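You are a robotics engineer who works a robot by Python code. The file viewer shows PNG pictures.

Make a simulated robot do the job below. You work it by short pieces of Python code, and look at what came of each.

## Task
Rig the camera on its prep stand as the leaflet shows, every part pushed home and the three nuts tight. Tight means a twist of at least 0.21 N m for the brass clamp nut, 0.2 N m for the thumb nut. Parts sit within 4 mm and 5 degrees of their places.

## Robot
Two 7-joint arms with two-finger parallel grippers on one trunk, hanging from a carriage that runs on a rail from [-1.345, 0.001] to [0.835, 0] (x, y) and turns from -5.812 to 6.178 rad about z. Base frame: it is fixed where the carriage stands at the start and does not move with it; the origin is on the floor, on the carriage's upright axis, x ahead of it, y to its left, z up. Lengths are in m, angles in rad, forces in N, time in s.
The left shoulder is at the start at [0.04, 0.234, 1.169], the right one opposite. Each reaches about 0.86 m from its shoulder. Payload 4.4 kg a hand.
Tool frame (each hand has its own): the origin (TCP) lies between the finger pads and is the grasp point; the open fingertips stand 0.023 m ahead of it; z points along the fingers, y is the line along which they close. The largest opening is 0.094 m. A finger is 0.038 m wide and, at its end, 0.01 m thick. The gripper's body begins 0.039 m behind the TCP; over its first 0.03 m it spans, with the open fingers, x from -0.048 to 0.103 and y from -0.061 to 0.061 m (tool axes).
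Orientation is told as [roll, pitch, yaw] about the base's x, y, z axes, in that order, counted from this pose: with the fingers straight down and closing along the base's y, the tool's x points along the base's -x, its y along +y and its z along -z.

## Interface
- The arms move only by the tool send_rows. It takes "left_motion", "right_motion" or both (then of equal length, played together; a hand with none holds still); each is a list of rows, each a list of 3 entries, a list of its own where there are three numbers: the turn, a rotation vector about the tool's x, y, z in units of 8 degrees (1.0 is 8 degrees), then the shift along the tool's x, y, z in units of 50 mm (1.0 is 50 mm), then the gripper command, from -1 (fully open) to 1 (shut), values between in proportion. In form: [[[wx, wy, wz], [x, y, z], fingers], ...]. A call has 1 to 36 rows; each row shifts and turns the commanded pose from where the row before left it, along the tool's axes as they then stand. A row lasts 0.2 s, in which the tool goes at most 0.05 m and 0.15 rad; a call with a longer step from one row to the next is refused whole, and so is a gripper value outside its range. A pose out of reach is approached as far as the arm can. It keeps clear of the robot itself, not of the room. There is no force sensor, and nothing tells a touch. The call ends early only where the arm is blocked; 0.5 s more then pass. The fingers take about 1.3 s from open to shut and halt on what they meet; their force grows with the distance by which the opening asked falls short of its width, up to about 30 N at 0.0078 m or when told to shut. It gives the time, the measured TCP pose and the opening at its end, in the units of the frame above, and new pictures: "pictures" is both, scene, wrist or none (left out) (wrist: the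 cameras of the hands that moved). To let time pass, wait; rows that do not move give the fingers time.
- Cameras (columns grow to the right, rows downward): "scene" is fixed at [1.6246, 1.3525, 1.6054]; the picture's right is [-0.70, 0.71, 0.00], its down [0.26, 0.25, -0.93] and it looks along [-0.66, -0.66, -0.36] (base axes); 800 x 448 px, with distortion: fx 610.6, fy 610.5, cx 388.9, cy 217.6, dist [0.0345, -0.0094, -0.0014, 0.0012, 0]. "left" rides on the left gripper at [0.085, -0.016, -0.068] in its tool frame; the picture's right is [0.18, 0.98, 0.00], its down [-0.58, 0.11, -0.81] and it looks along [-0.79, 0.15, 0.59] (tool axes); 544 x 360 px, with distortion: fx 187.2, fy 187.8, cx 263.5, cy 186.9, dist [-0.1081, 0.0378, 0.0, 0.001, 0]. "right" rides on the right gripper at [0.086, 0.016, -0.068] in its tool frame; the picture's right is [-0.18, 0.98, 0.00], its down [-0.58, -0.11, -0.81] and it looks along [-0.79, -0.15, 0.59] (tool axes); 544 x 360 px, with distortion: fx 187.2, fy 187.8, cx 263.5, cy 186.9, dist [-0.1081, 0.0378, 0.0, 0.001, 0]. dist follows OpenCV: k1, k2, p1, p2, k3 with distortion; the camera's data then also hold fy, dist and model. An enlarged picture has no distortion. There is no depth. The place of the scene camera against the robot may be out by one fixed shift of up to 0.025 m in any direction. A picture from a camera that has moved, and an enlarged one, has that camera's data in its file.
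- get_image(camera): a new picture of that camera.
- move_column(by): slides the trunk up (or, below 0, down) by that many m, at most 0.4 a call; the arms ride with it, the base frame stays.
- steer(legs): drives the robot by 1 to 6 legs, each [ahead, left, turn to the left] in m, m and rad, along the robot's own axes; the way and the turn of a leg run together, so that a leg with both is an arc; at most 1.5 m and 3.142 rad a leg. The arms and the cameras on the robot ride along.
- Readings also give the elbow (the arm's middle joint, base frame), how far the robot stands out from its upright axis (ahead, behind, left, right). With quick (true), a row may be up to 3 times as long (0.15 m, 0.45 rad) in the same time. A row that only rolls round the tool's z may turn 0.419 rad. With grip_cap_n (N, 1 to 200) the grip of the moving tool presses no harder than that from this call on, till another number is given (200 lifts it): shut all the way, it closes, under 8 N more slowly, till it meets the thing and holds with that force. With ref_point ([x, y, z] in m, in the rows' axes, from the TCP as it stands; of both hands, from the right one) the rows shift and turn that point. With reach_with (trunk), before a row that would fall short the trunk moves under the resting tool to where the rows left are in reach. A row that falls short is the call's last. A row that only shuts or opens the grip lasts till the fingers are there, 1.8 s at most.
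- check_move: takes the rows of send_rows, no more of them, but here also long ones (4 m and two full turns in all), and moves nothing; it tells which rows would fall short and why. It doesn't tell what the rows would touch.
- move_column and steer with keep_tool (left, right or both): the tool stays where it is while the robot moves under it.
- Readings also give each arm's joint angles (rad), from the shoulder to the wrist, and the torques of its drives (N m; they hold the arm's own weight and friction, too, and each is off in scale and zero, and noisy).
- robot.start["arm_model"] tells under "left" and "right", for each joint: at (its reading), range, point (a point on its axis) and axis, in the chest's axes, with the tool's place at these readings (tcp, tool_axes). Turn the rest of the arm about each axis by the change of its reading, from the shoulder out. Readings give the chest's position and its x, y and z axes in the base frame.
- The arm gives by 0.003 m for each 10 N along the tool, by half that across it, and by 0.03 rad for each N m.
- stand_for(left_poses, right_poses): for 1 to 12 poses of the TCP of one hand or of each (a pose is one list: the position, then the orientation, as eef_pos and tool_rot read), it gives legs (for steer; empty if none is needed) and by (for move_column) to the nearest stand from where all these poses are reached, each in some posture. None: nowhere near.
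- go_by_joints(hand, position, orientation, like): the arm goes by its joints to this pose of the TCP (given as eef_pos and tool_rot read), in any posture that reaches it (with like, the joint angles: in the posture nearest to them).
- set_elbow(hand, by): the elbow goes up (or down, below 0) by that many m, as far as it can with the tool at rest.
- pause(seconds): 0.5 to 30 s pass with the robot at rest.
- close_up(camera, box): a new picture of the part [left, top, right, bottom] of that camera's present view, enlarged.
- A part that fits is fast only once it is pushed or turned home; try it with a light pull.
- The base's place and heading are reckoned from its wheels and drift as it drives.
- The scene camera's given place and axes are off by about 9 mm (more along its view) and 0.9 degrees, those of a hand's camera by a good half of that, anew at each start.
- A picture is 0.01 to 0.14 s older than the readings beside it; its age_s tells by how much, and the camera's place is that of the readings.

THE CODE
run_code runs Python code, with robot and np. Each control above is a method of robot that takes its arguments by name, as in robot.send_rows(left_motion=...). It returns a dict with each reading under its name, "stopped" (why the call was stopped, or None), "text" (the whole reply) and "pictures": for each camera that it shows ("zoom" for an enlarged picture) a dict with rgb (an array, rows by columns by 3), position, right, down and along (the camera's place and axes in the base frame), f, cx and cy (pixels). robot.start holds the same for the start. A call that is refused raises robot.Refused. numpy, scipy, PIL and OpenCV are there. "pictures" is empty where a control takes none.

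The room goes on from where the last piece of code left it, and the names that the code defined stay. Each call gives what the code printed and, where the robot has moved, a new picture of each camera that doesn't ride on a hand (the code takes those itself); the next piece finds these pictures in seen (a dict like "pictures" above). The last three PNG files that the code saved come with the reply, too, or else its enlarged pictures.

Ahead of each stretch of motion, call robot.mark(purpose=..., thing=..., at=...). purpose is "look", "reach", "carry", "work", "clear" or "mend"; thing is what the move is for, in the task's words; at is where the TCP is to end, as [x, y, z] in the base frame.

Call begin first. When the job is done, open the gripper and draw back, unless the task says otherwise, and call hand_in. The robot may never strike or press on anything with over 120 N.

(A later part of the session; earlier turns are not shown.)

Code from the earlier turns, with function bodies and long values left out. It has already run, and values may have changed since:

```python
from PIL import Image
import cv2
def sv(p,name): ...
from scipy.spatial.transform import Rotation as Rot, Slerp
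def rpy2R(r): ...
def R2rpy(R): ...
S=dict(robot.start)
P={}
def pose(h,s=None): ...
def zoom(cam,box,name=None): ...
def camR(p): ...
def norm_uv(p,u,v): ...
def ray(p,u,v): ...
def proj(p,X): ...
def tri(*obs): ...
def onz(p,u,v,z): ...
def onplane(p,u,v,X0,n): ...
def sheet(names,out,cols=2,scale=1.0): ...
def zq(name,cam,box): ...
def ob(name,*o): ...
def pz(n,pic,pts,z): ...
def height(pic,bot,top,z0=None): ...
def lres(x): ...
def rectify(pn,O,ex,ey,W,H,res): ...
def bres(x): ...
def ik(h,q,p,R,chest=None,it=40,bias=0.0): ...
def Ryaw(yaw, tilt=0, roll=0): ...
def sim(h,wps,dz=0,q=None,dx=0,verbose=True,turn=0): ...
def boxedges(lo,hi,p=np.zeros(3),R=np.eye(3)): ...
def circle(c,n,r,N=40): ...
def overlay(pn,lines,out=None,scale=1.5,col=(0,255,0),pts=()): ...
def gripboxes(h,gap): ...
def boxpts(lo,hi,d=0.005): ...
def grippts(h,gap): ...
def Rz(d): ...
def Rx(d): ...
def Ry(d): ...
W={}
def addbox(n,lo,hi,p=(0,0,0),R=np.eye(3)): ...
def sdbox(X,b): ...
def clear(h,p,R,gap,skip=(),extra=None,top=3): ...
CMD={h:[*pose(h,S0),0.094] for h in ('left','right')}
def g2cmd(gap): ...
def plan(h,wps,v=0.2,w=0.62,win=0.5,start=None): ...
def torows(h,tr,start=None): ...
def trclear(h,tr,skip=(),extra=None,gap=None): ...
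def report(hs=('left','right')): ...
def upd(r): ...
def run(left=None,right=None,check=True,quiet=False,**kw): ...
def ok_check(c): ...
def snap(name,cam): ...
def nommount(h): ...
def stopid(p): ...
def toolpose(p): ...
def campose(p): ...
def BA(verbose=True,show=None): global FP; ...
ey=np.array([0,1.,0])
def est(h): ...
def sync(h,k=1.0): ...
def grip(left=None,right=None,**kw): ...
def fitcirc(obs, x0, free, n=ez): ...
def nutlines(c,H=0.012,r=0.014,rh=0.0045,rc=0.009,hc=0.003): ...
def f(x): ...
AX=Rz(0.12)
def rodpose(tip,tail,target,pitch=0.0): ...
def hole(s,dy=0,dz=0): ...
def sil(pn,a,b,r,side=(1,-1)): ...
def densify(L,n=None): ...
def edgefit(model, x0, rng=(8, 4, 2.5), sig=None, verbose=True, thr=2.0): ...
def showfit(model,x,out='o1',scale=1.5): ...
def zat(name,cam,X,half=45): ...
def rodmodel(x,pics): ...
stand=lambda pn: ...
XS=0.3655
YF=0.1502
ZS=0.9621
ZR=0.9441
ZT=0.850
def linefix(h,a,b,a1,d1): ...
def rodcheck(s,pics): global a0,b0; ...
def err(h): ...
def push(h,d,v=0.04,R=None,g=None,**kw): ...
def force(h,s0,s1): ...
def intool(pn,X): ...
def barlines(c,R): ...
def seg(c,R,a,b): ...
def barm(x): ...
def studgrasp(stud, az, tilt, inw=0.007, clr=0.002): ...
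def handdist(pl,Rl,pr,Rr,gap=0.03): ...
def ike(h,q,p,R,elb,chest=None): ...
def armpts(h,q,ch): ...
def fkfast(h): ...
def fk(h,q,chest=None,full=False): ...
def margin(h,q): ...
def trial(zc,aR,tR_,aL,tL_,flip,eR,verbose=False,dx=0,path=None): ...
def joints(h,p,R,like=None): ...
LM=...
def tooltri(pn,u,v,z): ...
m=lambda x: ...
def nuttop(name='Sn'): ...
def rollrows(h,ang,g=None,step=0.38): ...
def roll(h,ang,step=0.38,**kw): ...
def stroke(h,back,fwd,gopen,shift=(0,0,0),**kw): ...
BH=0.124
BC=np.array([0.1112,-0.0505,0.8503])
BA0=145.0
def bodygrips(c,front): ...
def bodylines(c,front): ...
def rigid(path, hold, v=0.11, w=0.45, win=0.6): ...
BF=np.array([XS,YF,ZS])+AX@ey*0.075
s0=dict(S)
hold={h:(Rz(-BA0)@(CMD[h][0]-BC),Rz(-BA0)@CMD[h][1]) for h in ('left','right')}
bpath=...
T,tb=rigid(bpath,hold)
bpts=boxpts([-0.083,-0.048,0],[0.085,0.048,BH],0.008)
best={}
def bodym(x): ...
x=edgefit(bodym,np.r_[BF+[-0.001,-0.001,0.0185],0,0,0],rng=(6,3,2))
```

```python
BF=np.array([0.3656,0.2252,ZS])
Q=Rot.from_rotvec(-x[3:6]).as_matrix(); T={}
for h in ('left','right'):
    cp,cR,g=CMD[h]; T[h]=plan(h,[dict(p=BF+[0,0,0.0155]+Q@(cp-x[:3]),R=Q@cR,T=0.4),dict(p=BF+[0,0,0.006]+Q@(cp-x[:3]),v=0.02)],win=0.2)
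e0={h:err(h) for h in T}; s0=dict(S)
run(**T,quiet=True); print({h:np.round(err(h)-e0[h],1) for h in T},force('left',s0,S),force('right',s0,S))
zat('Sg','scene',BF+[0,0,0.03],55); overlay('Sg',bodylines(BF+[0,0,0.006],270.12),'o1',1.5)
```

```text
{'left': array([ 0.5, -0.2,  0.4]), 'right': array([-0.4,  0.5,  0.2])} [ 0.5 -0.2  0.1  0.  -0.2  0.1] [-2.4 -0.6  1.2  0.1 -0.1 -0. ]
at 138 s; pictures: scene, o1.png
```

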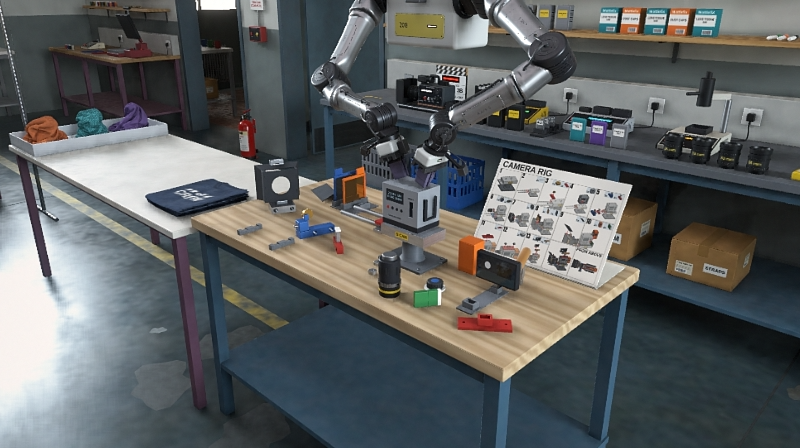

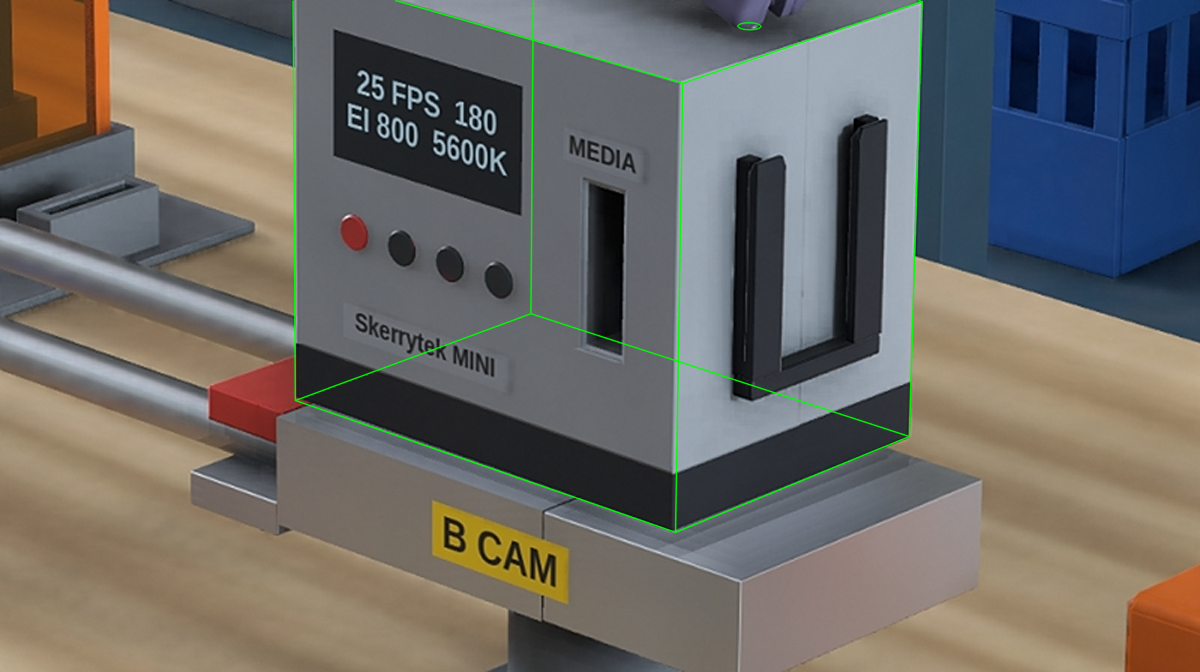

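```python
robot.mark(purpose='work',thing='camera body',at=(BF+[0,0,0.154]).tolist())
T={h:plan(h,[dict(p=CMD[h][0]+[0,0,-0.0105],v=0.02)],win=0.2) for h in ('left','right')}
e0={h:err(h) for h in T}; s0=dict(S)
run(**T,quiet=True); print({h:np.round(err(h)-e0[h],1) for h in T},force('left',s0,S),force('right',s0,S))
zat('Sg','scene',BF+[0,0,0.03],55); overlay('Sg',bodylines(BF,270.12),'o1',1.5)
```

```text
{'left': array([1.2, 0.6, 4.4]), 'right': array([ 0.5, -0.6,  4.1])} [  3.9   0.1 -14.1   0.3  -0.3   0.1] [  3.3   6.  -15.8   0.2   0.1   0.2]
at 139 s; pictures: scene, o1.png
```

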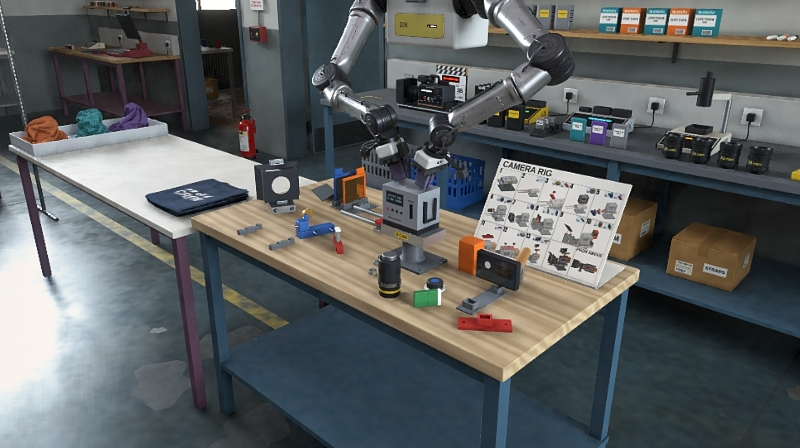

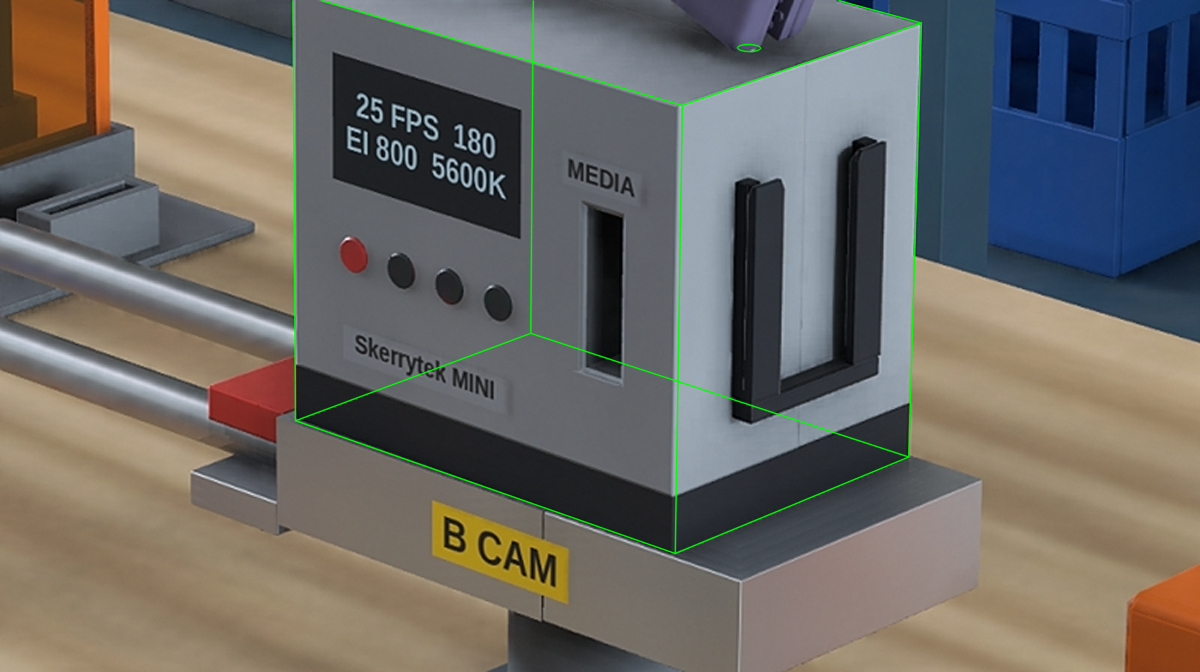

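```python
z0={h:est(h)[0] for h in T}; s1=dict(S); P['Sg0']=P['Sg']
T={h:plan(h,[dict(p=CMD[h][0]+[0,0,0.0065],v=0.02)],win=0.2) for h in ('left','right')}
run(**T,quiet=True); print({h:np.round((est(h)[0]-z0[h])*1000,1) for h in T},force('left',s0,S),force('right',s0,S))
zat('Sg','scene',BF+[0,0,0.03],55); overlay('Sg',bodylines(BF,270.12),'o1',1.5)
```

```text
{'left': array([-1.2, -0.6,  1.3]), 'right': array([-0.8,  0.2,  1.2])} [ 0.7 -0.8 -0.8  0.2  0.2 -0. ] [ 2.9  3.3 -2.5 -0.2  0.3  0.1]
at 140 s; pictures: scene, o1.png
```

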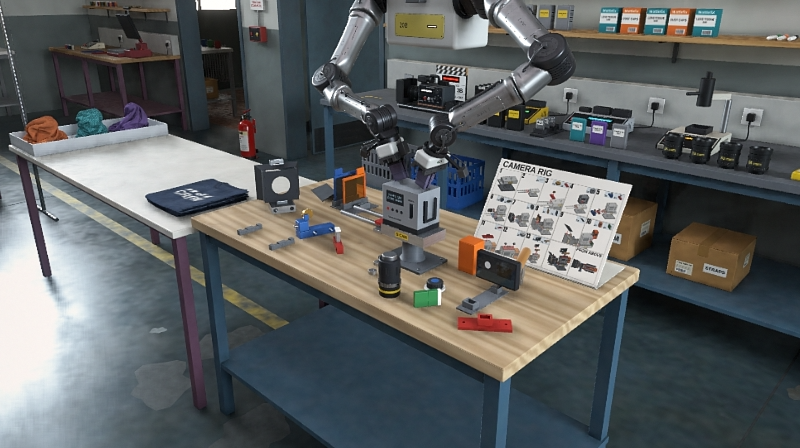

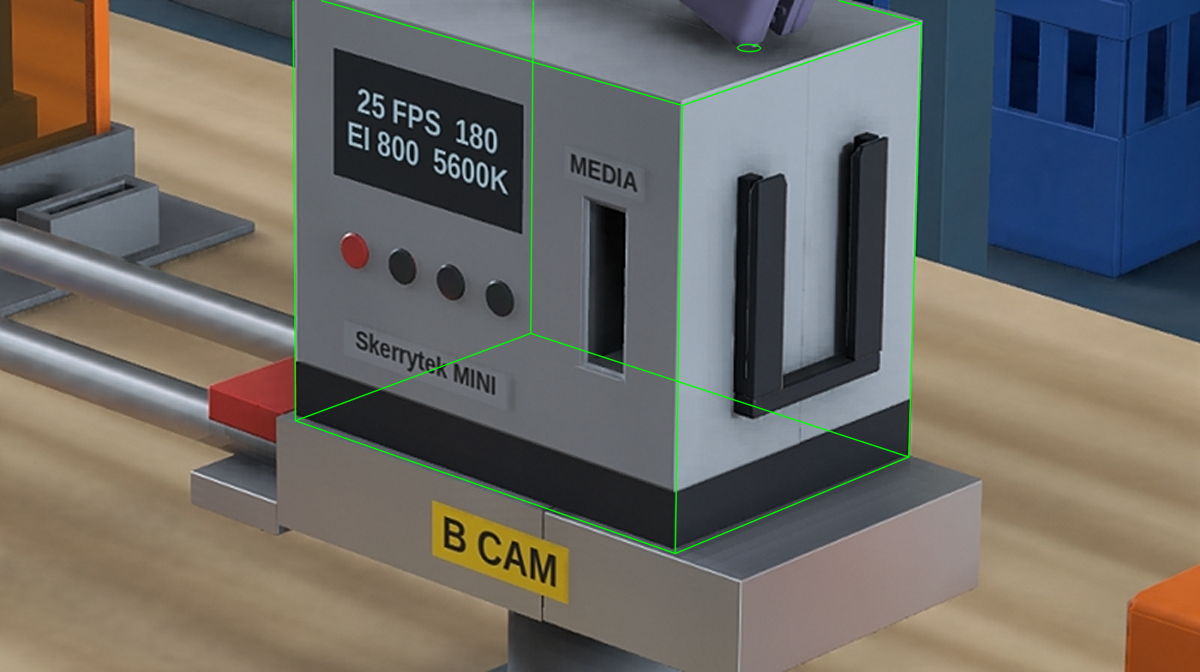

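```python
T={h:plan(h,[dict(p=CMD[h][0]+[0,0,-0.0115],v=0.03),dict(T=0.3)],win=0.2) for h in ('left','right')}
run(**T,quiet=True); print({h:np.round((est(h)[0]-z0[h])*1000,1) for h in T},force('left',s0,S),force('right',s0,S))
zat('Sg1','scene',BF+[0,0,0.03],55); z1={h:est(h)[0] for h in T}
def shiftpx(a,b,box):
    u0,v0,u1,v1=box; A=cv2.cvtColor(P[a]['rgb'][v0:v1,u0:u1],cv2.COLOR_RGB2GRAY).astype(np.float32); B=cv2.cvtColor(P[b]['rgb'][v0:v1,u0:u1],cv2.COLOR_RGB2GRAY).astype(np.float32)
    M=np.eye(2,3,dtype=np.float32); d,_=cv2.phaseCorrelate(A,B); M[:,2]=d
    try: _,M=cv2.findTransformECC(A,B,M,cv2.MOTION_TRANSLATION,(3,100,1e-6),None,3)
    except cv2.error: pass
    return np.round(M[:,2],2)
print(shiftpx('Sg0','Sg1',(215,40,440,260)),shiftpx('Sg0','Sg',(215,40,440,260)),P['Sg']['f'])
```

```text
{'left': array([-0.2,  0.3, -0.8]), 'right': array([-0.3,  0.9, -0.8])} [ 10.3  -0.6 -30.4   0.3  -0.1  -0.1] [  6.8  11.9 -26.5   0.   -0.    0.1]
[-0.01  0.12] [ 1.15 -3.03] 4436.2
at 141 s; pictures: scene, 496_zoom.png
```

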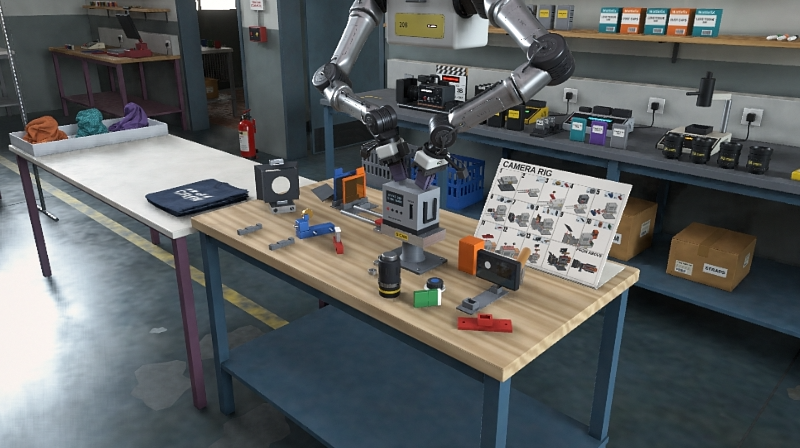

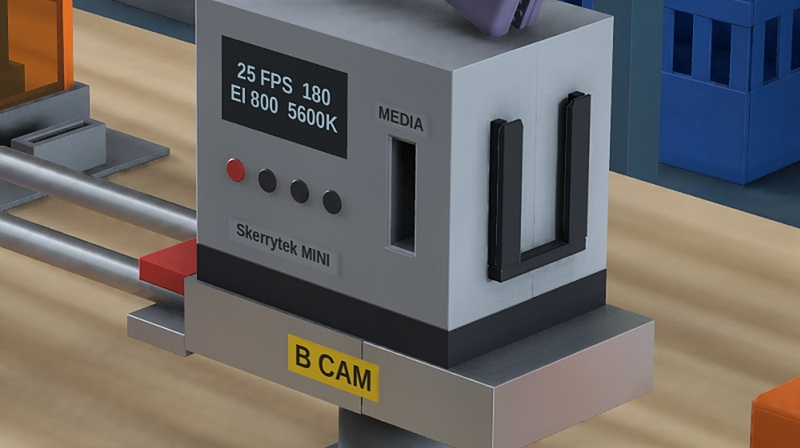

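```python
T={h:plan(h,[dict(p=CMD[h][0]+[0,0,0.011],v=0.03)],win=0.2) for h in ('left','right')}
run(**T,quiet=True); print({h:np.round((est(h)[0]-z1[h])*1000,1) for h in T},force('left',s0,S),force('right',s0,S))
zat('Sg2','scene',BF+[0,0,0.03],55); print(shiftpx('Sg0','Sg2',(215,40,440,260)))
```

```text
{'left': array([-1.2, -1.4,  1.1]), 'right': array([-0.6, -0.6,  2.3])} [-0.1 -1.4  0.7  0.2  0.1  0. ] [ 1.9  1.8 -1.4  0.2  0.2  0.1]
[ 1.25 -3.75]
at 142 s; pictures: scene, 505_zoom.png
```

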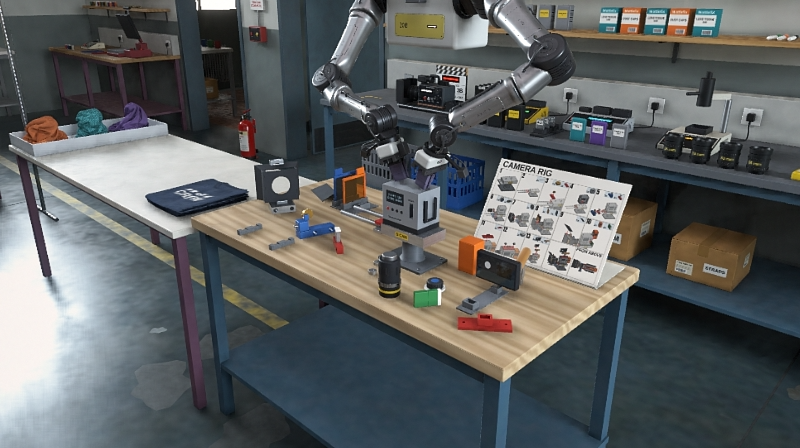

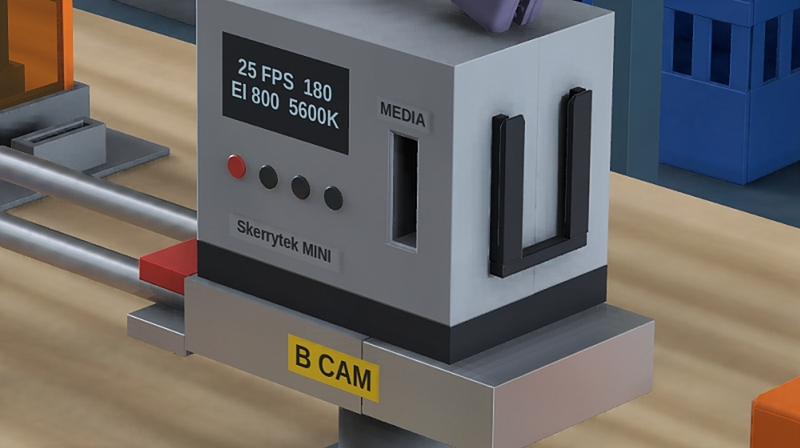

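```python
robot.mark(purpose='clear',thing='camera body',at=[0.365,0.2,1.16])
T={h:plan(h,[dict(p=CMD[h][0]+[0,0,-0.0025],v=0.02),dict(T=0.1),dict(g=0.025,T=0.4),dict(T=0.3)],win=0.1) for h in ('left','right')}
run(**T,quiet=True); zat('Sg2','scene',BF+[0,0,0.03],55); print(shiftpx('Sg0','Sg2',(215,40,440,260)))
addbox('body',[-0.07,-0.048,0],[0.07,0.048,BH],BF,Rz(270.12)); addbox('body_v',[-0.083,-0.031,0.03],[0.087,0.031,0.105],BF,Rz(270.12))
for s_,n in ((1,'bstudF'),(-1,'bstudR')): addbox(n,[-0.003,-0.003,0],[0.003,0.003,0.02],BF+AX@ey*-0.051*s_+[0,0,BH])
del W['pins']
def supm(x):
    c=np.array([x[0],x[1],ZT]); R=Rot.from_rotvec([0,0,x[2]]).as_matrix(); A,B,H,hz=x[3:7]; o=[]
    for a,b in (((-A,B,0),(A,B,0)),((-A,B,H),(-0.02,B,H)),((-A,-B,H),(-0.025,-B,H)),((-A,B,H),(-A,-B,H)),((A,B,H),(A,-B,H)),((-A,B,0),(-A,B,H)),((-A,B,0),(-A,-B,0))): o.append(('L1c',seg(c,R,a,b)))
    for a,b in (((-A,B,0),(A,B,0)),((-A,B,H),(0.0,B,H)),((-A,B,H),(-A,-B,H)),((-A,B,0),(-A,B,H)),((-A,-B,0),(-A,-B,H))): o.append(('R7b',seg(c,R,a,b)))
    for a,b in (((A,-B,0),(A,B,0)),((A,-B,H),(A,B,H)),((A,B,0),(A,B,H)),((A,-B,0),(A,-B,H)),((-A,-B,0),(A,-B,0))): o.append(('Sff',seg(c,R,a,b)))
    for a,b in (((-A,B,0),(A,B,0)),((A,B,0),(A,-B,0)),((-A,B,H),(-A,-B,H)),((A,-B,H),(0.025,-B,H)),((A,-B,0),(A,-B,H))): o.append(('L0e',seg(c,R,a,b)))
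    for pn in ('L1c','R7b'):
        for s in (-1,1): o.append((pn,circle(c+R@np.array([s*0.03,B,hz]),R[:,1],x[7],24)))
    return o
print(tri(('L1c',248,463-358),('R7b',176,149)),tri(('L1c',351,601-358),('R7b',396,137)))
```

```text
[1.21 0.17]
(array([ 0.4371, -0.0161,  0.8637]), array([0.34, 0.34])) (array([0.4707, 0.0341, 0.8632]), array([0.38, 0.38]))
at 144 s; pictures: scene, 510_zoom.png
```

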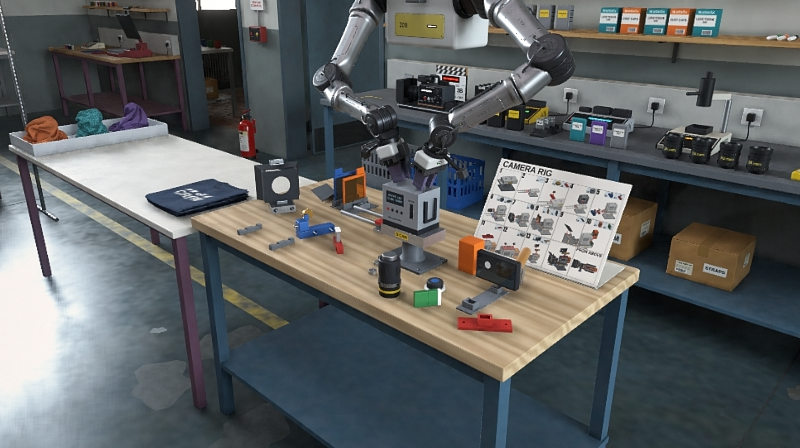

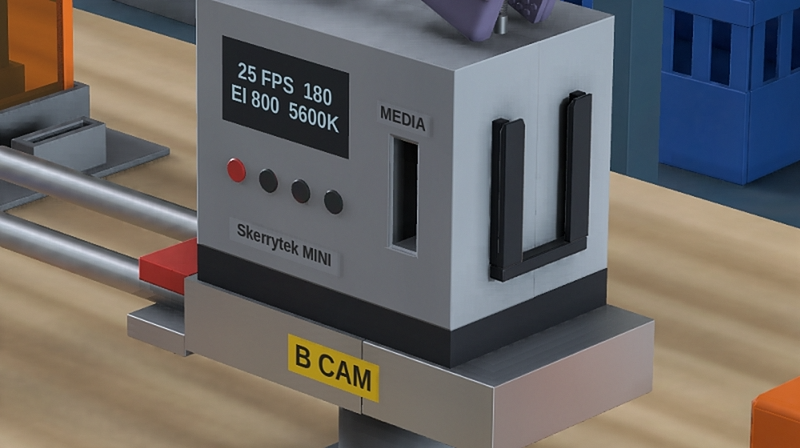

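```python
x=edgefit(supm,[0.4622,0.0034,np.radians(56.2),0.044,0.01,0.0225,0.013,0.008],rng=(10,5,2.5)); showfit(supm,x,scale=1.2); SUP=x.copy(); print(np.degrees(x[2]))
c=np.array([x[0],x[1],ZT]); R=Rot.from_rotvec([0,0,x[2]]).as_matrix()
for n,o in dict(w1=(('L1c',187,607-358),('L0e',667-544,598-358)),w2=(('L1c',289,669-358),('L0e',795-544,631-358)),w3=(('L1c',247,681-358),('L0e',786-544,671-358))).items(): X,e=tri(*o); print(n,R.T@(X-c),e)
print([R.T@(onplane('Sff',u,v,c,R[:,1])-c) for u,v in ((452,200),(461,228))])
```

```text
fit [0.4625 0.0035 0.9907 0.044  0.01   0.0251 0.0129 0.0075] med|r| [0.6, 0.0, 0.3, 0.9, 0.2, 0.7, 0.5, 0.2, 0.5, 0.3, 0.8, 0.5, 0.6, 0.2, 0.5, 1.2, 0.6, 0.5, 0.0, 0.0, 0.3, 0.0, 0.3, 0.5, 0.9, 1.1]
56.76114858638197
w1 [-0.0166 -0.0083  0.0653] [0.78 0.78]
w2 [0.0157 0.0074 0.064 ] [0.45 0.45]
w3 [ 0.0156 -0.0092  0.0669] [0.96 0.96]
[array([-0.0093, -0.    ,  0.0707]), array([ 0.0167, -0.    ,  0.0681])]
at 144 s; pictures: o1.png
```

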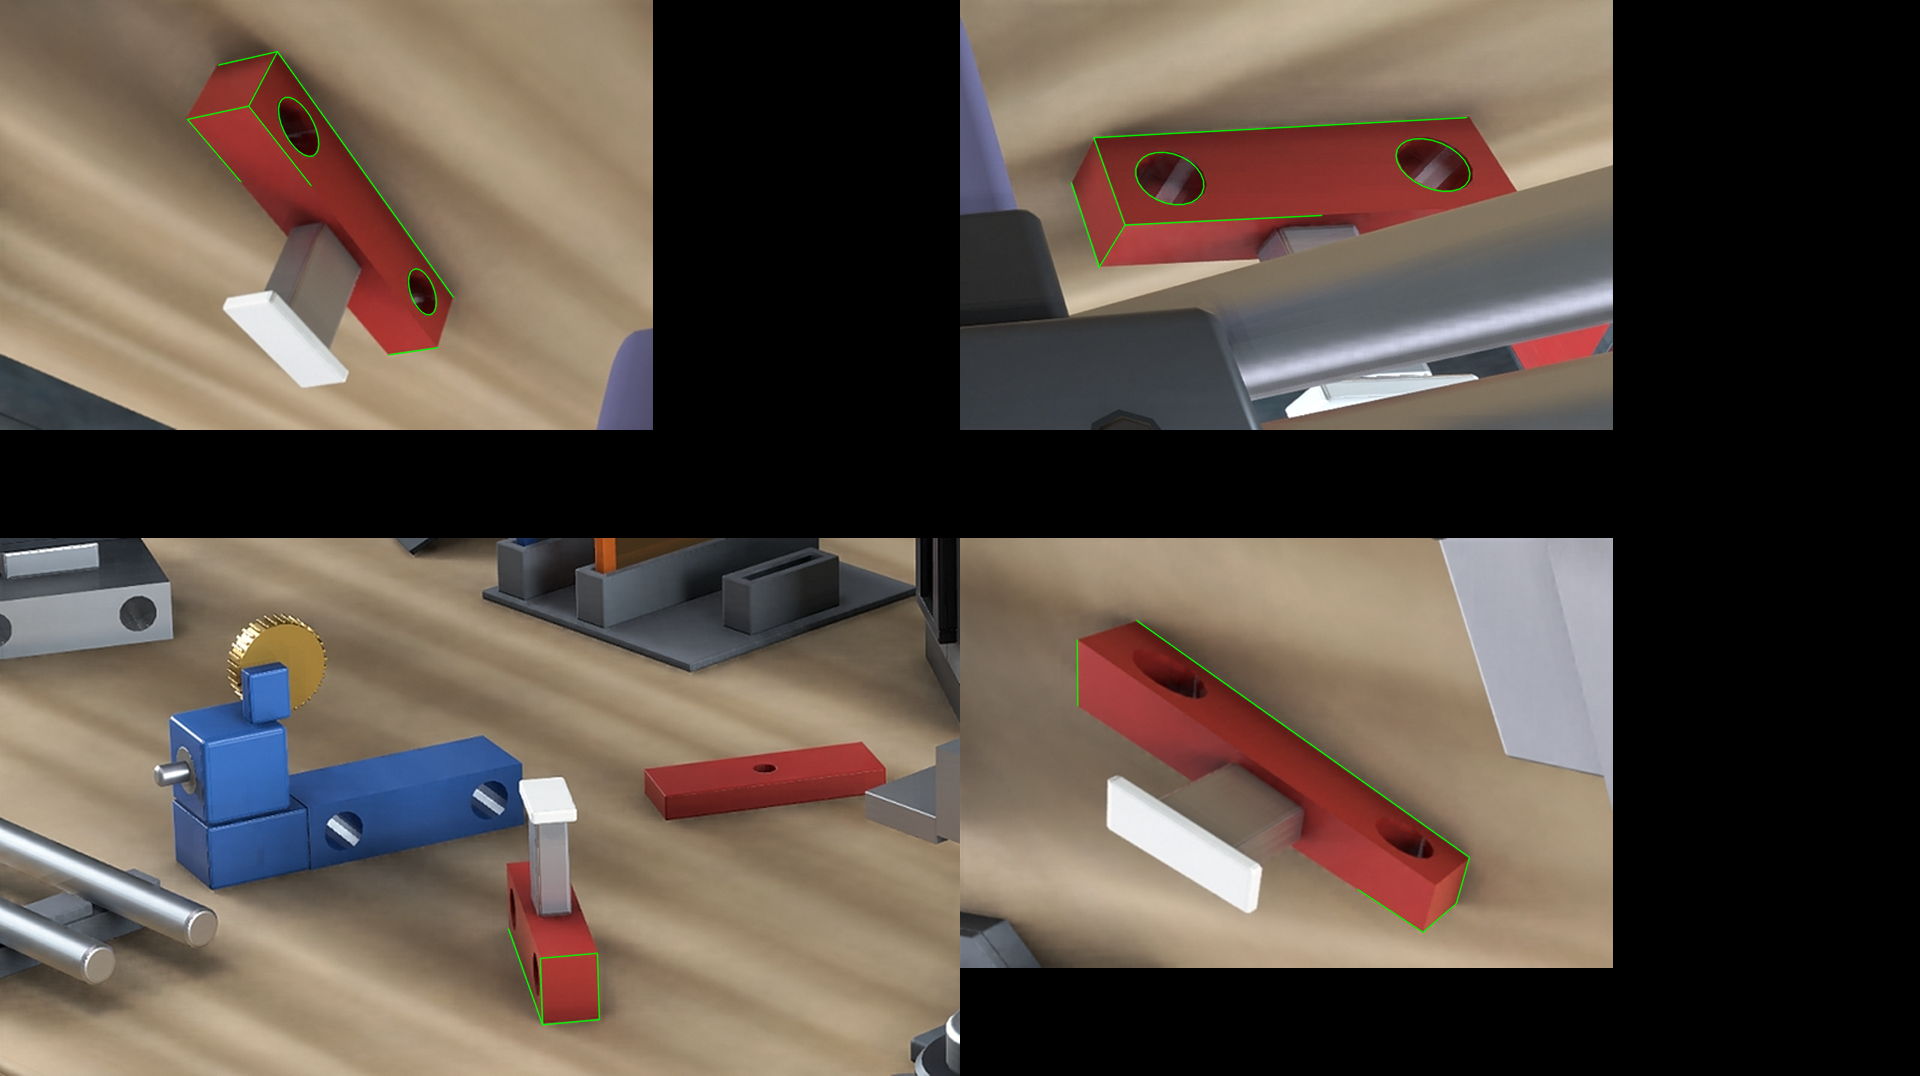

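```python
SC=np.array([SUP[0],SUP[1],ZT]); SA=np.degrees(SUP[2])
addbox('support',[-0.044,-0.01,0],[0.044,0.01,0.025],SC,Rz(SA)); addbox('support2',[-0.017,-0.008,0],[0.017,0.008,0.0675],SC,Rz(SA))
sync('left',0.7); sync('right',0.7)
ps=SC+[0,0,0.0325]; Rs=Ryaw(SA-180); print(clear('right',ps,Rs,0.036,top=5))
pl0=CMD['left'][0]; pr0=CMD['right'][0]
tr=plan('right',[dict(p=pr0+[0,-0.008,0.035],v=0.1),dict(p=[0.42,0.07,1.15],R=Ryaw(165,-8)),dict(p=ps+[0,0,0.24],R=Rs,g=0.036)])
tl=plan('left',[dict(p=pl0+[0,0.008,0.035],v=0.1),dict(p=[0.27,0.25,1.15],R=Ryaw(-75,-18)),dict(p=[0.235,0.19,1.11],v=0.15),dict(p=[0.225,0.125,1.05],R=Ryaw(-52,-14),g=0.06,v=0.15)])
print(trclear('left',tl),trclear('right',tr)); ql=sim('left',[(t[0],t[1]) for t in tl[::5]+tl[-1:]]); qr=sim('right',[(t[0],t[1]) for t in tr[::5]+tr[-1:]])
robot.mark(purpose='reach',thing='lens support',at=ps.tolist())
if run(left=tl,right=tr):
    r=robot.move_column(by=-0.15,keep_tool='left'); CMD['right'][0]=CMD['right'][0]+[0,0,-0.15]; upd(r); print(r['stopped'],S['chest position']); report()
    snap('L13','left'); snap('R13','right')
```

```text
sync left [ 1.1 -0.1  0.4] [-1.6  1.7  3.5]
sync right [ 0.5  1.3 -0. ] [-1.4  2.6  5.2]
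[(4.0, 'rodB', [-0.026, -0.049, -0.068]), (4.0, 'support2', [-0.015, -0.007, -0.039]), (8.0, 'support', [0.019, 0.018, 0.008]), (10.0, 'table', [-0.019, 0.018, 0.023]), (64.0, 'rodA', [-0.026, -0.049, -0.068])]
[(5.4, 'body', 0, [0.019, -0.023, 0.023]), (8.4, 'bstudR', 0, [0.009, -0.013, 0.023]), (24.4, 'body_v', 0, [0.019, -0.023, 0.023]), (73.1, 'bstudF', 0, [-0.019, -0.013, 0.023])] [(6.3, 'body', 0, [0.019, 0.023, 0.023]), (8.3, 'bstudF', 1, [0.009, -0.013, 0.023]), (25.3, 'body_v', 0, [0.019, 0.023, 0.023]), (64.5, 'bstudR', 0, [-0.019, -0.023, 0.023])]
[0.366 0.276 1.12 ] [ 0.81  1.06 -1.61  1.84  1.29 -0.72 -0.83] elbow [0.19 0.55 1.45] err 0.0000
[0.27  0.241 1.143] [ 0.64  1.13 -1.59  2.19  0.72 -0.84 -0.08] elbow [0.15 0.56 1.45] err 0.0000
[0.227 0.141 1.065] [ 0.38  0.79 -1.53  2.06  0.31 -1.07  0.46] elbow [0.15 0.48 1.33] err 0.0000
[0.225 0.125 1.05 ] [ 0.33  0.72 -1.5   2.01  0.26 -1.11  0.55] elbow [0.14 0.46 1.32] err 0.0000
[0.365 0.177 1.121] [ 0.77 -0.04 -1.51  1.31  0.98 -1.13 -0.6 ] elbow [ 0.3  -0.19  1.33] err 0.0000
[0.384 0.134 1.151] [ 0.89  0.03 -1.55  1.4   1.11 -1.25 -0.91] elbow [ 0.33 -0.22  1.36] err 0.0000
[0.418 0.075 1.15 ] [ 1.01  0.09 -1.66  1.39  1.19 -1.33 -1.5 ] elbow [ 0.36 -0.24  1.4 ] err 0.0000
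[0.439 0.04  1.138] [ 1.07  0.13 -1.76  1.39  1.18 -1.28 -2.09] elbow [ 0.37 -0.25  1.41] err 0.0000
[0.459 0.009 1.125] [ 1.15  0.17 -1.9   1.39  1.21 -1.13 -2.66] elbow [ 0.38 -0.27  1.44] err 0.0000
[0.463 0.003 1.123] [ 1.18  0.17 -1.96  1.39  1.23 -1.08 -2.75] elbow [ 0.38 -0.27  1.45] err 0.0000
t 149.4 rows 23
left p [0.225  0.1243 1.051 ] err mm [-0.  -0.7  1. ] rot mrad [ 1.6  5.  -2.1] gap 0.0596 
   q [0.326, 0.721, -1.492, 2.005, 0.264, -1.115, 0.543] tq [5.62, 4.69, 2.31, 6.99, 0.01, 0.3, 0.31] elb [0.1399, 0.458, 1.3171]
right p [0.4615 0.0045 1.1221] err mm [-1.   1.  -0.4] rot mrad [ 1.9  1.1 -0.1] gap 0.0354 
   q [1.122, 0.188, -1.869, 1.389, 1.171, -1.143, -2.775] tq [22.73, -1.24, 6.57, 1.42, -0.06, 0.05, 0.07] elb [0.3756, -0.2735, 1.4289]
None [-0.0001, 0.0001, 1.4501]
left p [0.2256 0.1255 1.0517] err mm [0.6 0.5 1.7] rot mrad [ 1.6  5.  -2.1] gap 0.0596 
   q [0.459, 0.798, -1.429, 2.447, 0.424, -1.489, 0.614] tq [5.97, 4.53, 2.77, 7.0, -0.15, 0.32, 0.24] elb [0.1726, 0.4816, 1.197]
right p [0.4623 0.0028 0.9732] err mm [-0.2 -0.7  0.7] rot mrad [ 1.6  2.5 -1.1] gap 0.0354 
   q [1.131, 0.185, -1.881, 1.389, 1.182, -1.134, -2.77] tq [21.69, -1.66, 6.94, 1.14, 0.02, 0.16, -0.06] elb [0.3737, -0.2737, 1.2825]
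at 152 s; pictures: scene, L13.png, R13.png
```

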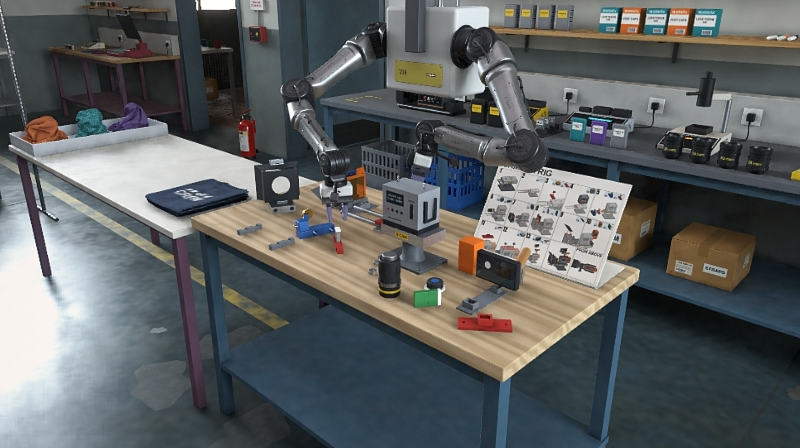

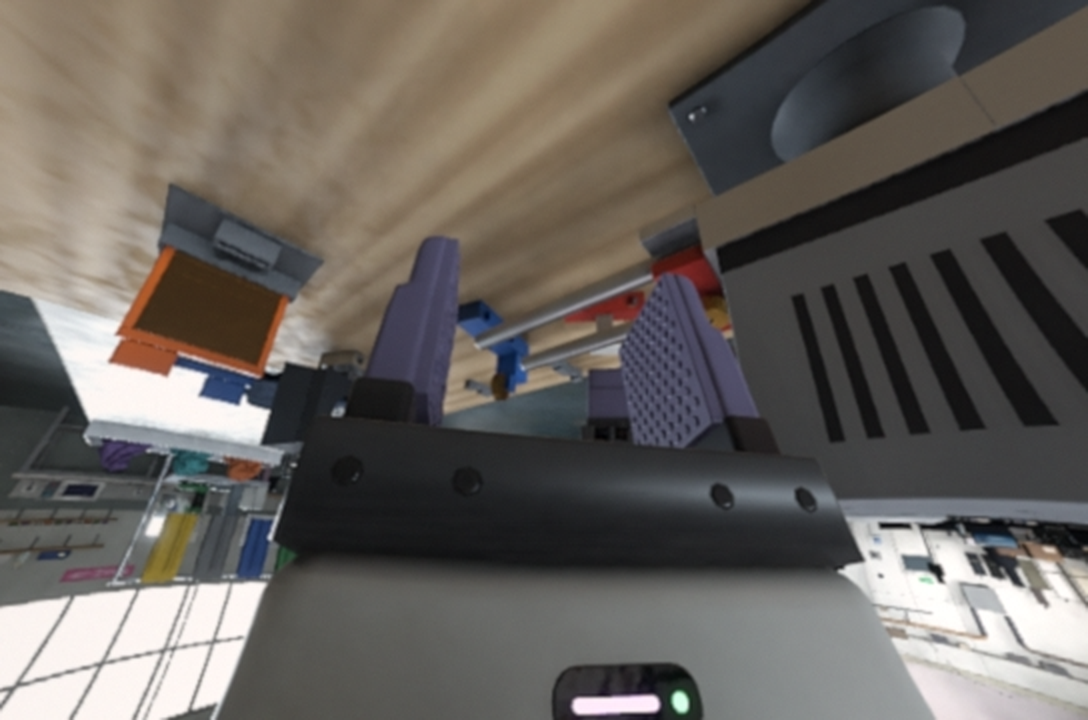

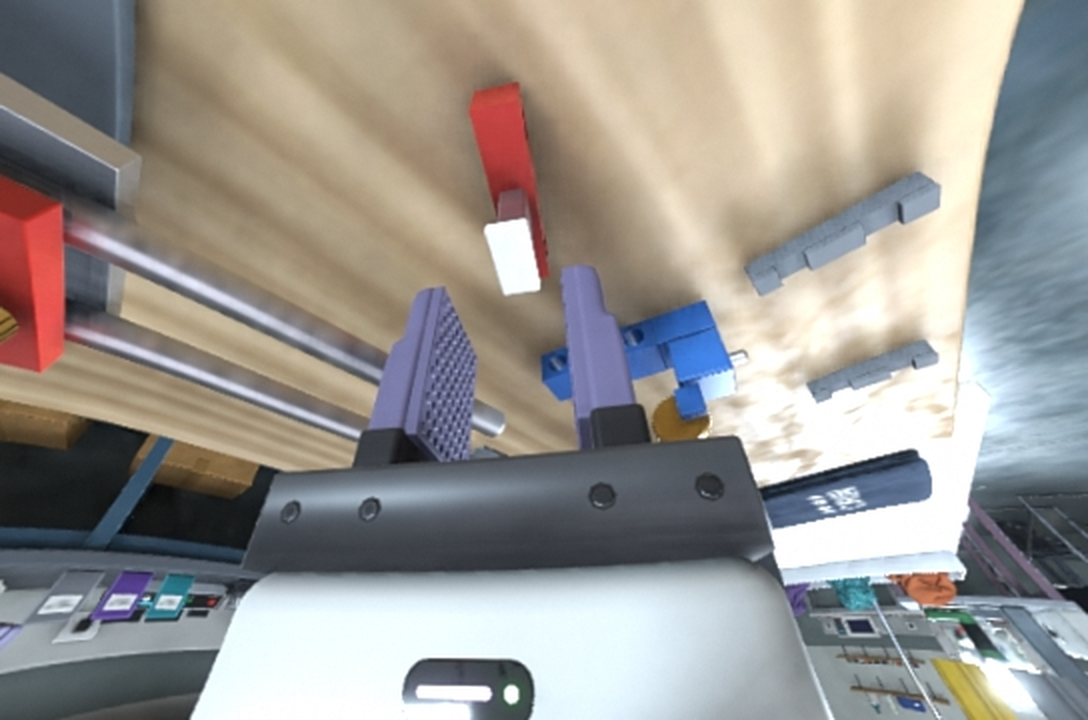

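```python
zq('R13a','right',[205,30,305,155]); zq('R13b','right',[262,135,385,228]); zq('L13a','left',[222,130,322,200]); zq('L13b','left',[310,35,400,140])
R=Rz(SA); L=boxedges([-0.044,-0.01,0],[0.044,0.01,0.025],SC,R)
ims=[overlay('R13a',L,None,1),P['R13b']['rgb'],overlay('L13a',[circle(hole(s,-y),ey,0.0075) for s in (-1,1) for y in (0.2,0.15,0.1)],None,1),overlay('L13b',[],None,1,pts=[LM['bolt_mm'],LM['ledge_mx'],LM['st_front_mx']])]
Image.fromarray(np.vstack([np.hstack(ims[:2]),np.hstack(ims[2:])])).save('o1.png')
zq('R13c','right',[0,30,120,200]); zq('R13d','right',[360,75,480,205]); zq('L13c','left',[45,85,170,210]); zq('L13d','left',[120,160,200,228]); sheet(['R13c','R13d','L13c','L13d'],'sh1')
zq('Sff2','scene',[286,203,346,245]); sv(P['Sff2'],'o2.png')
```

```text
at 152 s; pictures: o1.png, sh1.png, o2.png
```

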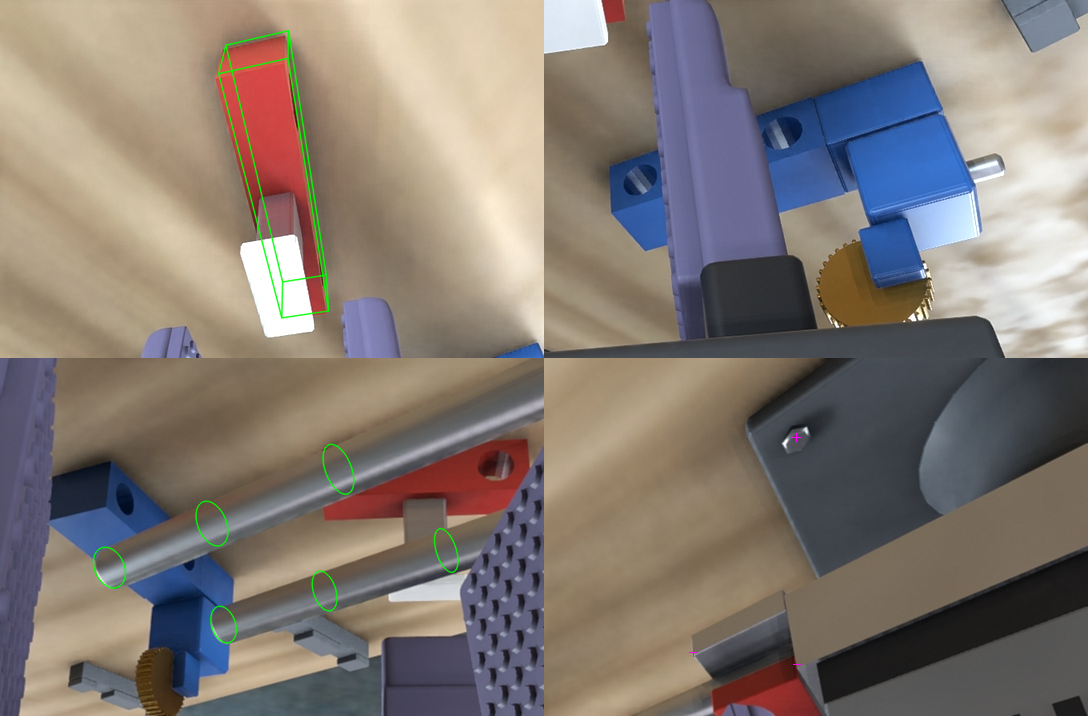

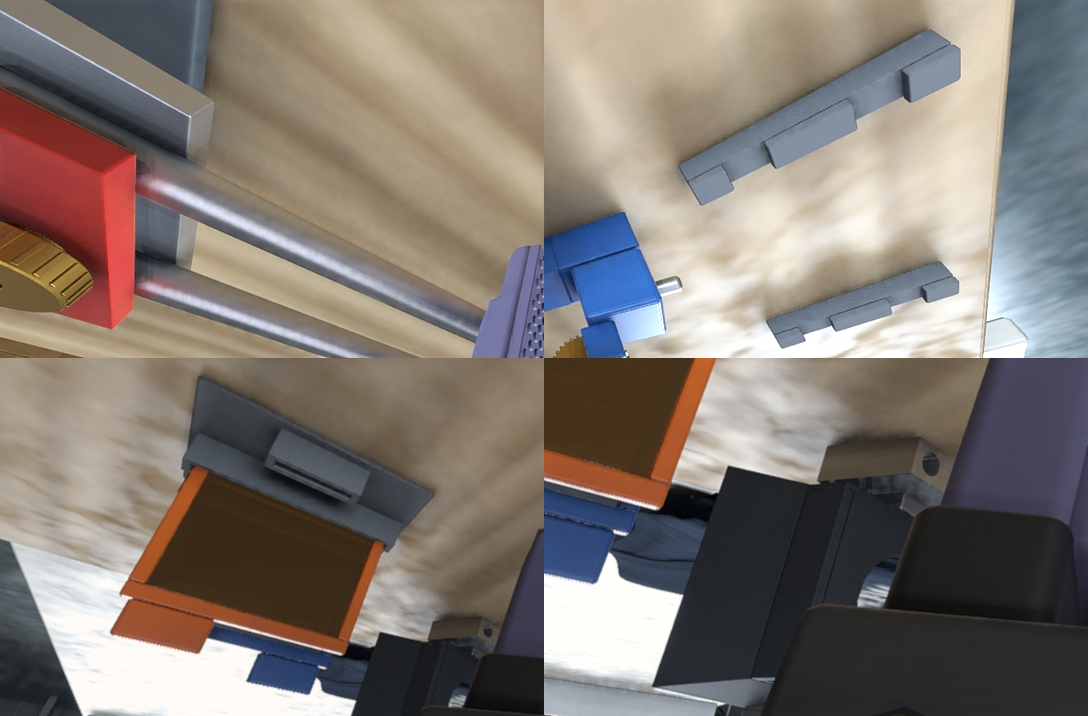

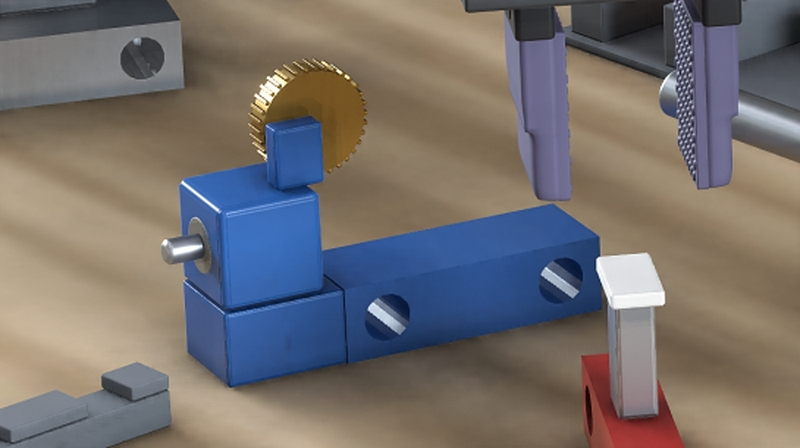

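```python
ob('bolt_mm',('L13b',796-544,439-358)); ob('ledge_mx',('R13c',180,263)) if False else None
sync('right',0.6)
run(right=plan('right',[dict(p=ps+[0,0,0.03],v=0.12),dict(p=ps,R=Rs,g=0.032,v=0.06)])); sync('right',0)
grip(right=0.0)
zq('R14a','right',[205,100,305,215]); tp,tR=toolpose('R14a')
overlay('R14a',boxedges([-0.044,-0.01,0],[0.044,0.01,0.025],SC,Rz(SA)),'o1',1.6)
print(intool('R14a',SC+[0,0,0.0129]),Rot.from_matrix(tR.T@Rz(SA)@np.diag([1,-1,-1])).as_rotvec())
```

```text
sync right [-0.5 -0.2  0.4] [ 1.6  3.1 -1.4]
t 154.4 rows 8
right p [0.4627 0.0033 0.8813] err mm [ 0.2 -0.2 -1.2] rot mrad [-5.   3.3 -4.1] gap 0.0324 
   q [0.976, 0.084, -1.906, 1.08, 1.148, -1.004, -2.902] tq [21.43, -1.75, 5.68, 0.71, -0.08, 0.01, 0.09] elb [0.3447, -0.2374, 1.2325]
sync right [-0.1  0.4 -0.9] [-5.   2.7 -3.1]
grip t 155.4 None 0.0596 0.0195
[-0.0001  0.0003  0.0187] [ 0.0004  0.0057 -0.0031]
at 155 s; pictures: scene, o1.png
```

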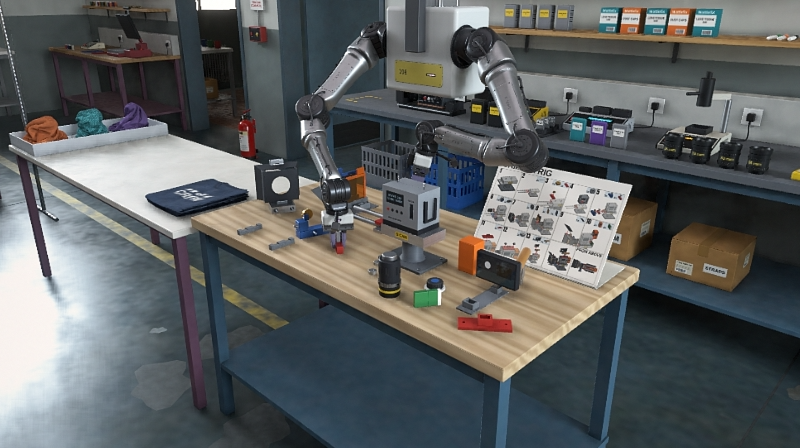

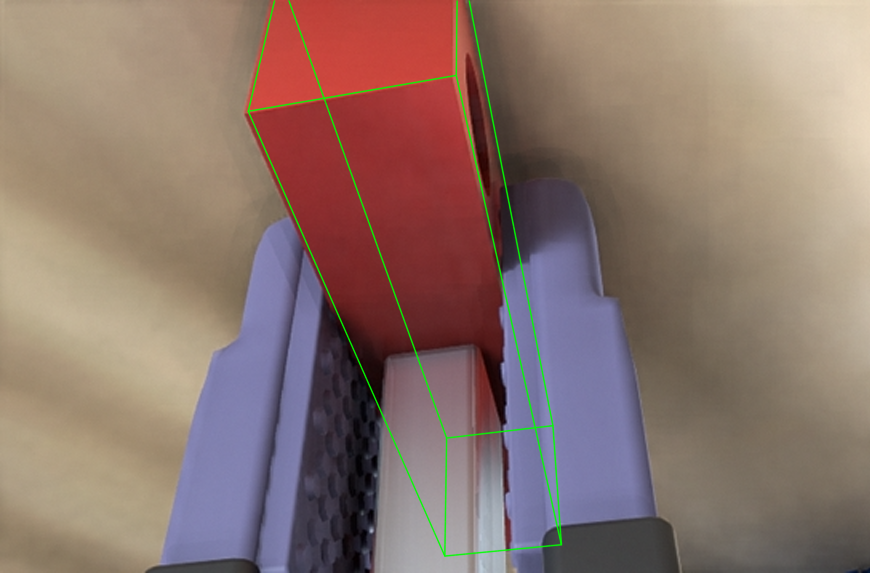

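```python
def toolfor(obj,c,R):
    op,oR=obj; Rt=R@oR.T; return np.array(c)-Rt@op,Rt
def objnow(h,obj):
    tp,tR=est(h); return tp+tR@obj[0],tR@obj[1]
def objfix(h,c,R,c1,R1):
    Q=R1@R.T; cp,cR,g=CMD[h]; return np.array(c1)+Q@(cp-c),Q@cR
def onrods(dy,dz=0,dx=0): return np.array([XS,YF,ZR])+AX@np.array([dx,dy,dz])
OBJ=(np.array([0,0,0.0187]),Rot.from_rotvec([0,0.0057,0]).as_matrix()@np.diag([1.,-1,-1]))
del W['support'],W['support2']
sync('right',0.7)
p1,R1=toolfor(OBJ,onrods(-0.2-0.010-0.006,-0.0004),AX); pr0=CMD['right'][0]
opts=np.vstack([boxpts([-0.044,-0.01,-0.0125],[0.044,0.01,0.0125]),boxpts([-0.016,-0.008,0],[0.016,0.008,0.055])])@OBJ[1].T+OBJ[0]
tr=plan('right',[dict(p=pr0+[0.002,0,0.04],v=0.12),dict(p=pr0+[0.004,-0.005,0.115],v=0.16),dict(p=p1+[0.0,-0.022,0.035],R=R1,v=0.15),dict(p=p1+[0,-0.018,0],v=0.1),dict(p=p1,v=0.05)])
print(trclear('right',tr,extra=opts,gap=0.02,skip=('table',)))
robot.mark(purpose='carry',thing='lens support',at=onrods(-0.06,0.019).tolist())
run(right=tr)
zat('Sa1','scene',onrods(-0.2),27); zat('La1','left',onrods(-0.2),42); zat('Ra1','right',onrods(-0.2,0,0.02),60)
c,R=objnow('right',OBJ); print(c-onrods(-0.216),Rot.from_matrix(R@AX.T).as_rotvec())
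def blocklines(c,R,A,B,H,r=0.0078): return boxedges([-A,-B,-H],[A,B,H],c,R)+[circle(c+R@np.array([s*0.03,B,0]),R[:,1],r) for s in (-1,1)]
showfit(lambda x:[(pn,L) for pn in ('La1','Ra1','Sa1') for L in blocklines(c,R,0.044,0.01,0.0125)+[circle(hole(s,-0.2),ey,0.0075) for s in (-1,1)]],None,scale=1.2)
```

```text
sync right [-0.2  0.4 -0.9] [-5.   2.8 -3.1]
[(3.5, 'rodA', 17, [-0.019, -0.02, 0.023]), (3.5, 'rodB', 17, [0.019, -0.02, 0.013]), (50.4, 'ff2', 14, [0.044, 0.01, 0.031]), (60.8, 'ff', 16, [0.01, 0.01, 0.031])]
t 159.5 rows 19
right p [ 0.3664 -0.066   0.9607] err mm [ 0.3 -0.2 -1.7] rot mrad [ 1.  -0.7  5.5] gap 0.0195 
   q [0.969, 0.445, -1.808, 1.782, 0.902, -1.25, -1.634] tq [18.15, 0.49, 6.81, 3.57, -0.1, 0.1, 0.03] elb [0.3227, -0.3672, 1.2421]
[-0.0002 -0.0001 -0.0015] [ 0.0014 -0.0008  0.005 ]
at 160 s; pictures: scene, o1.png
```

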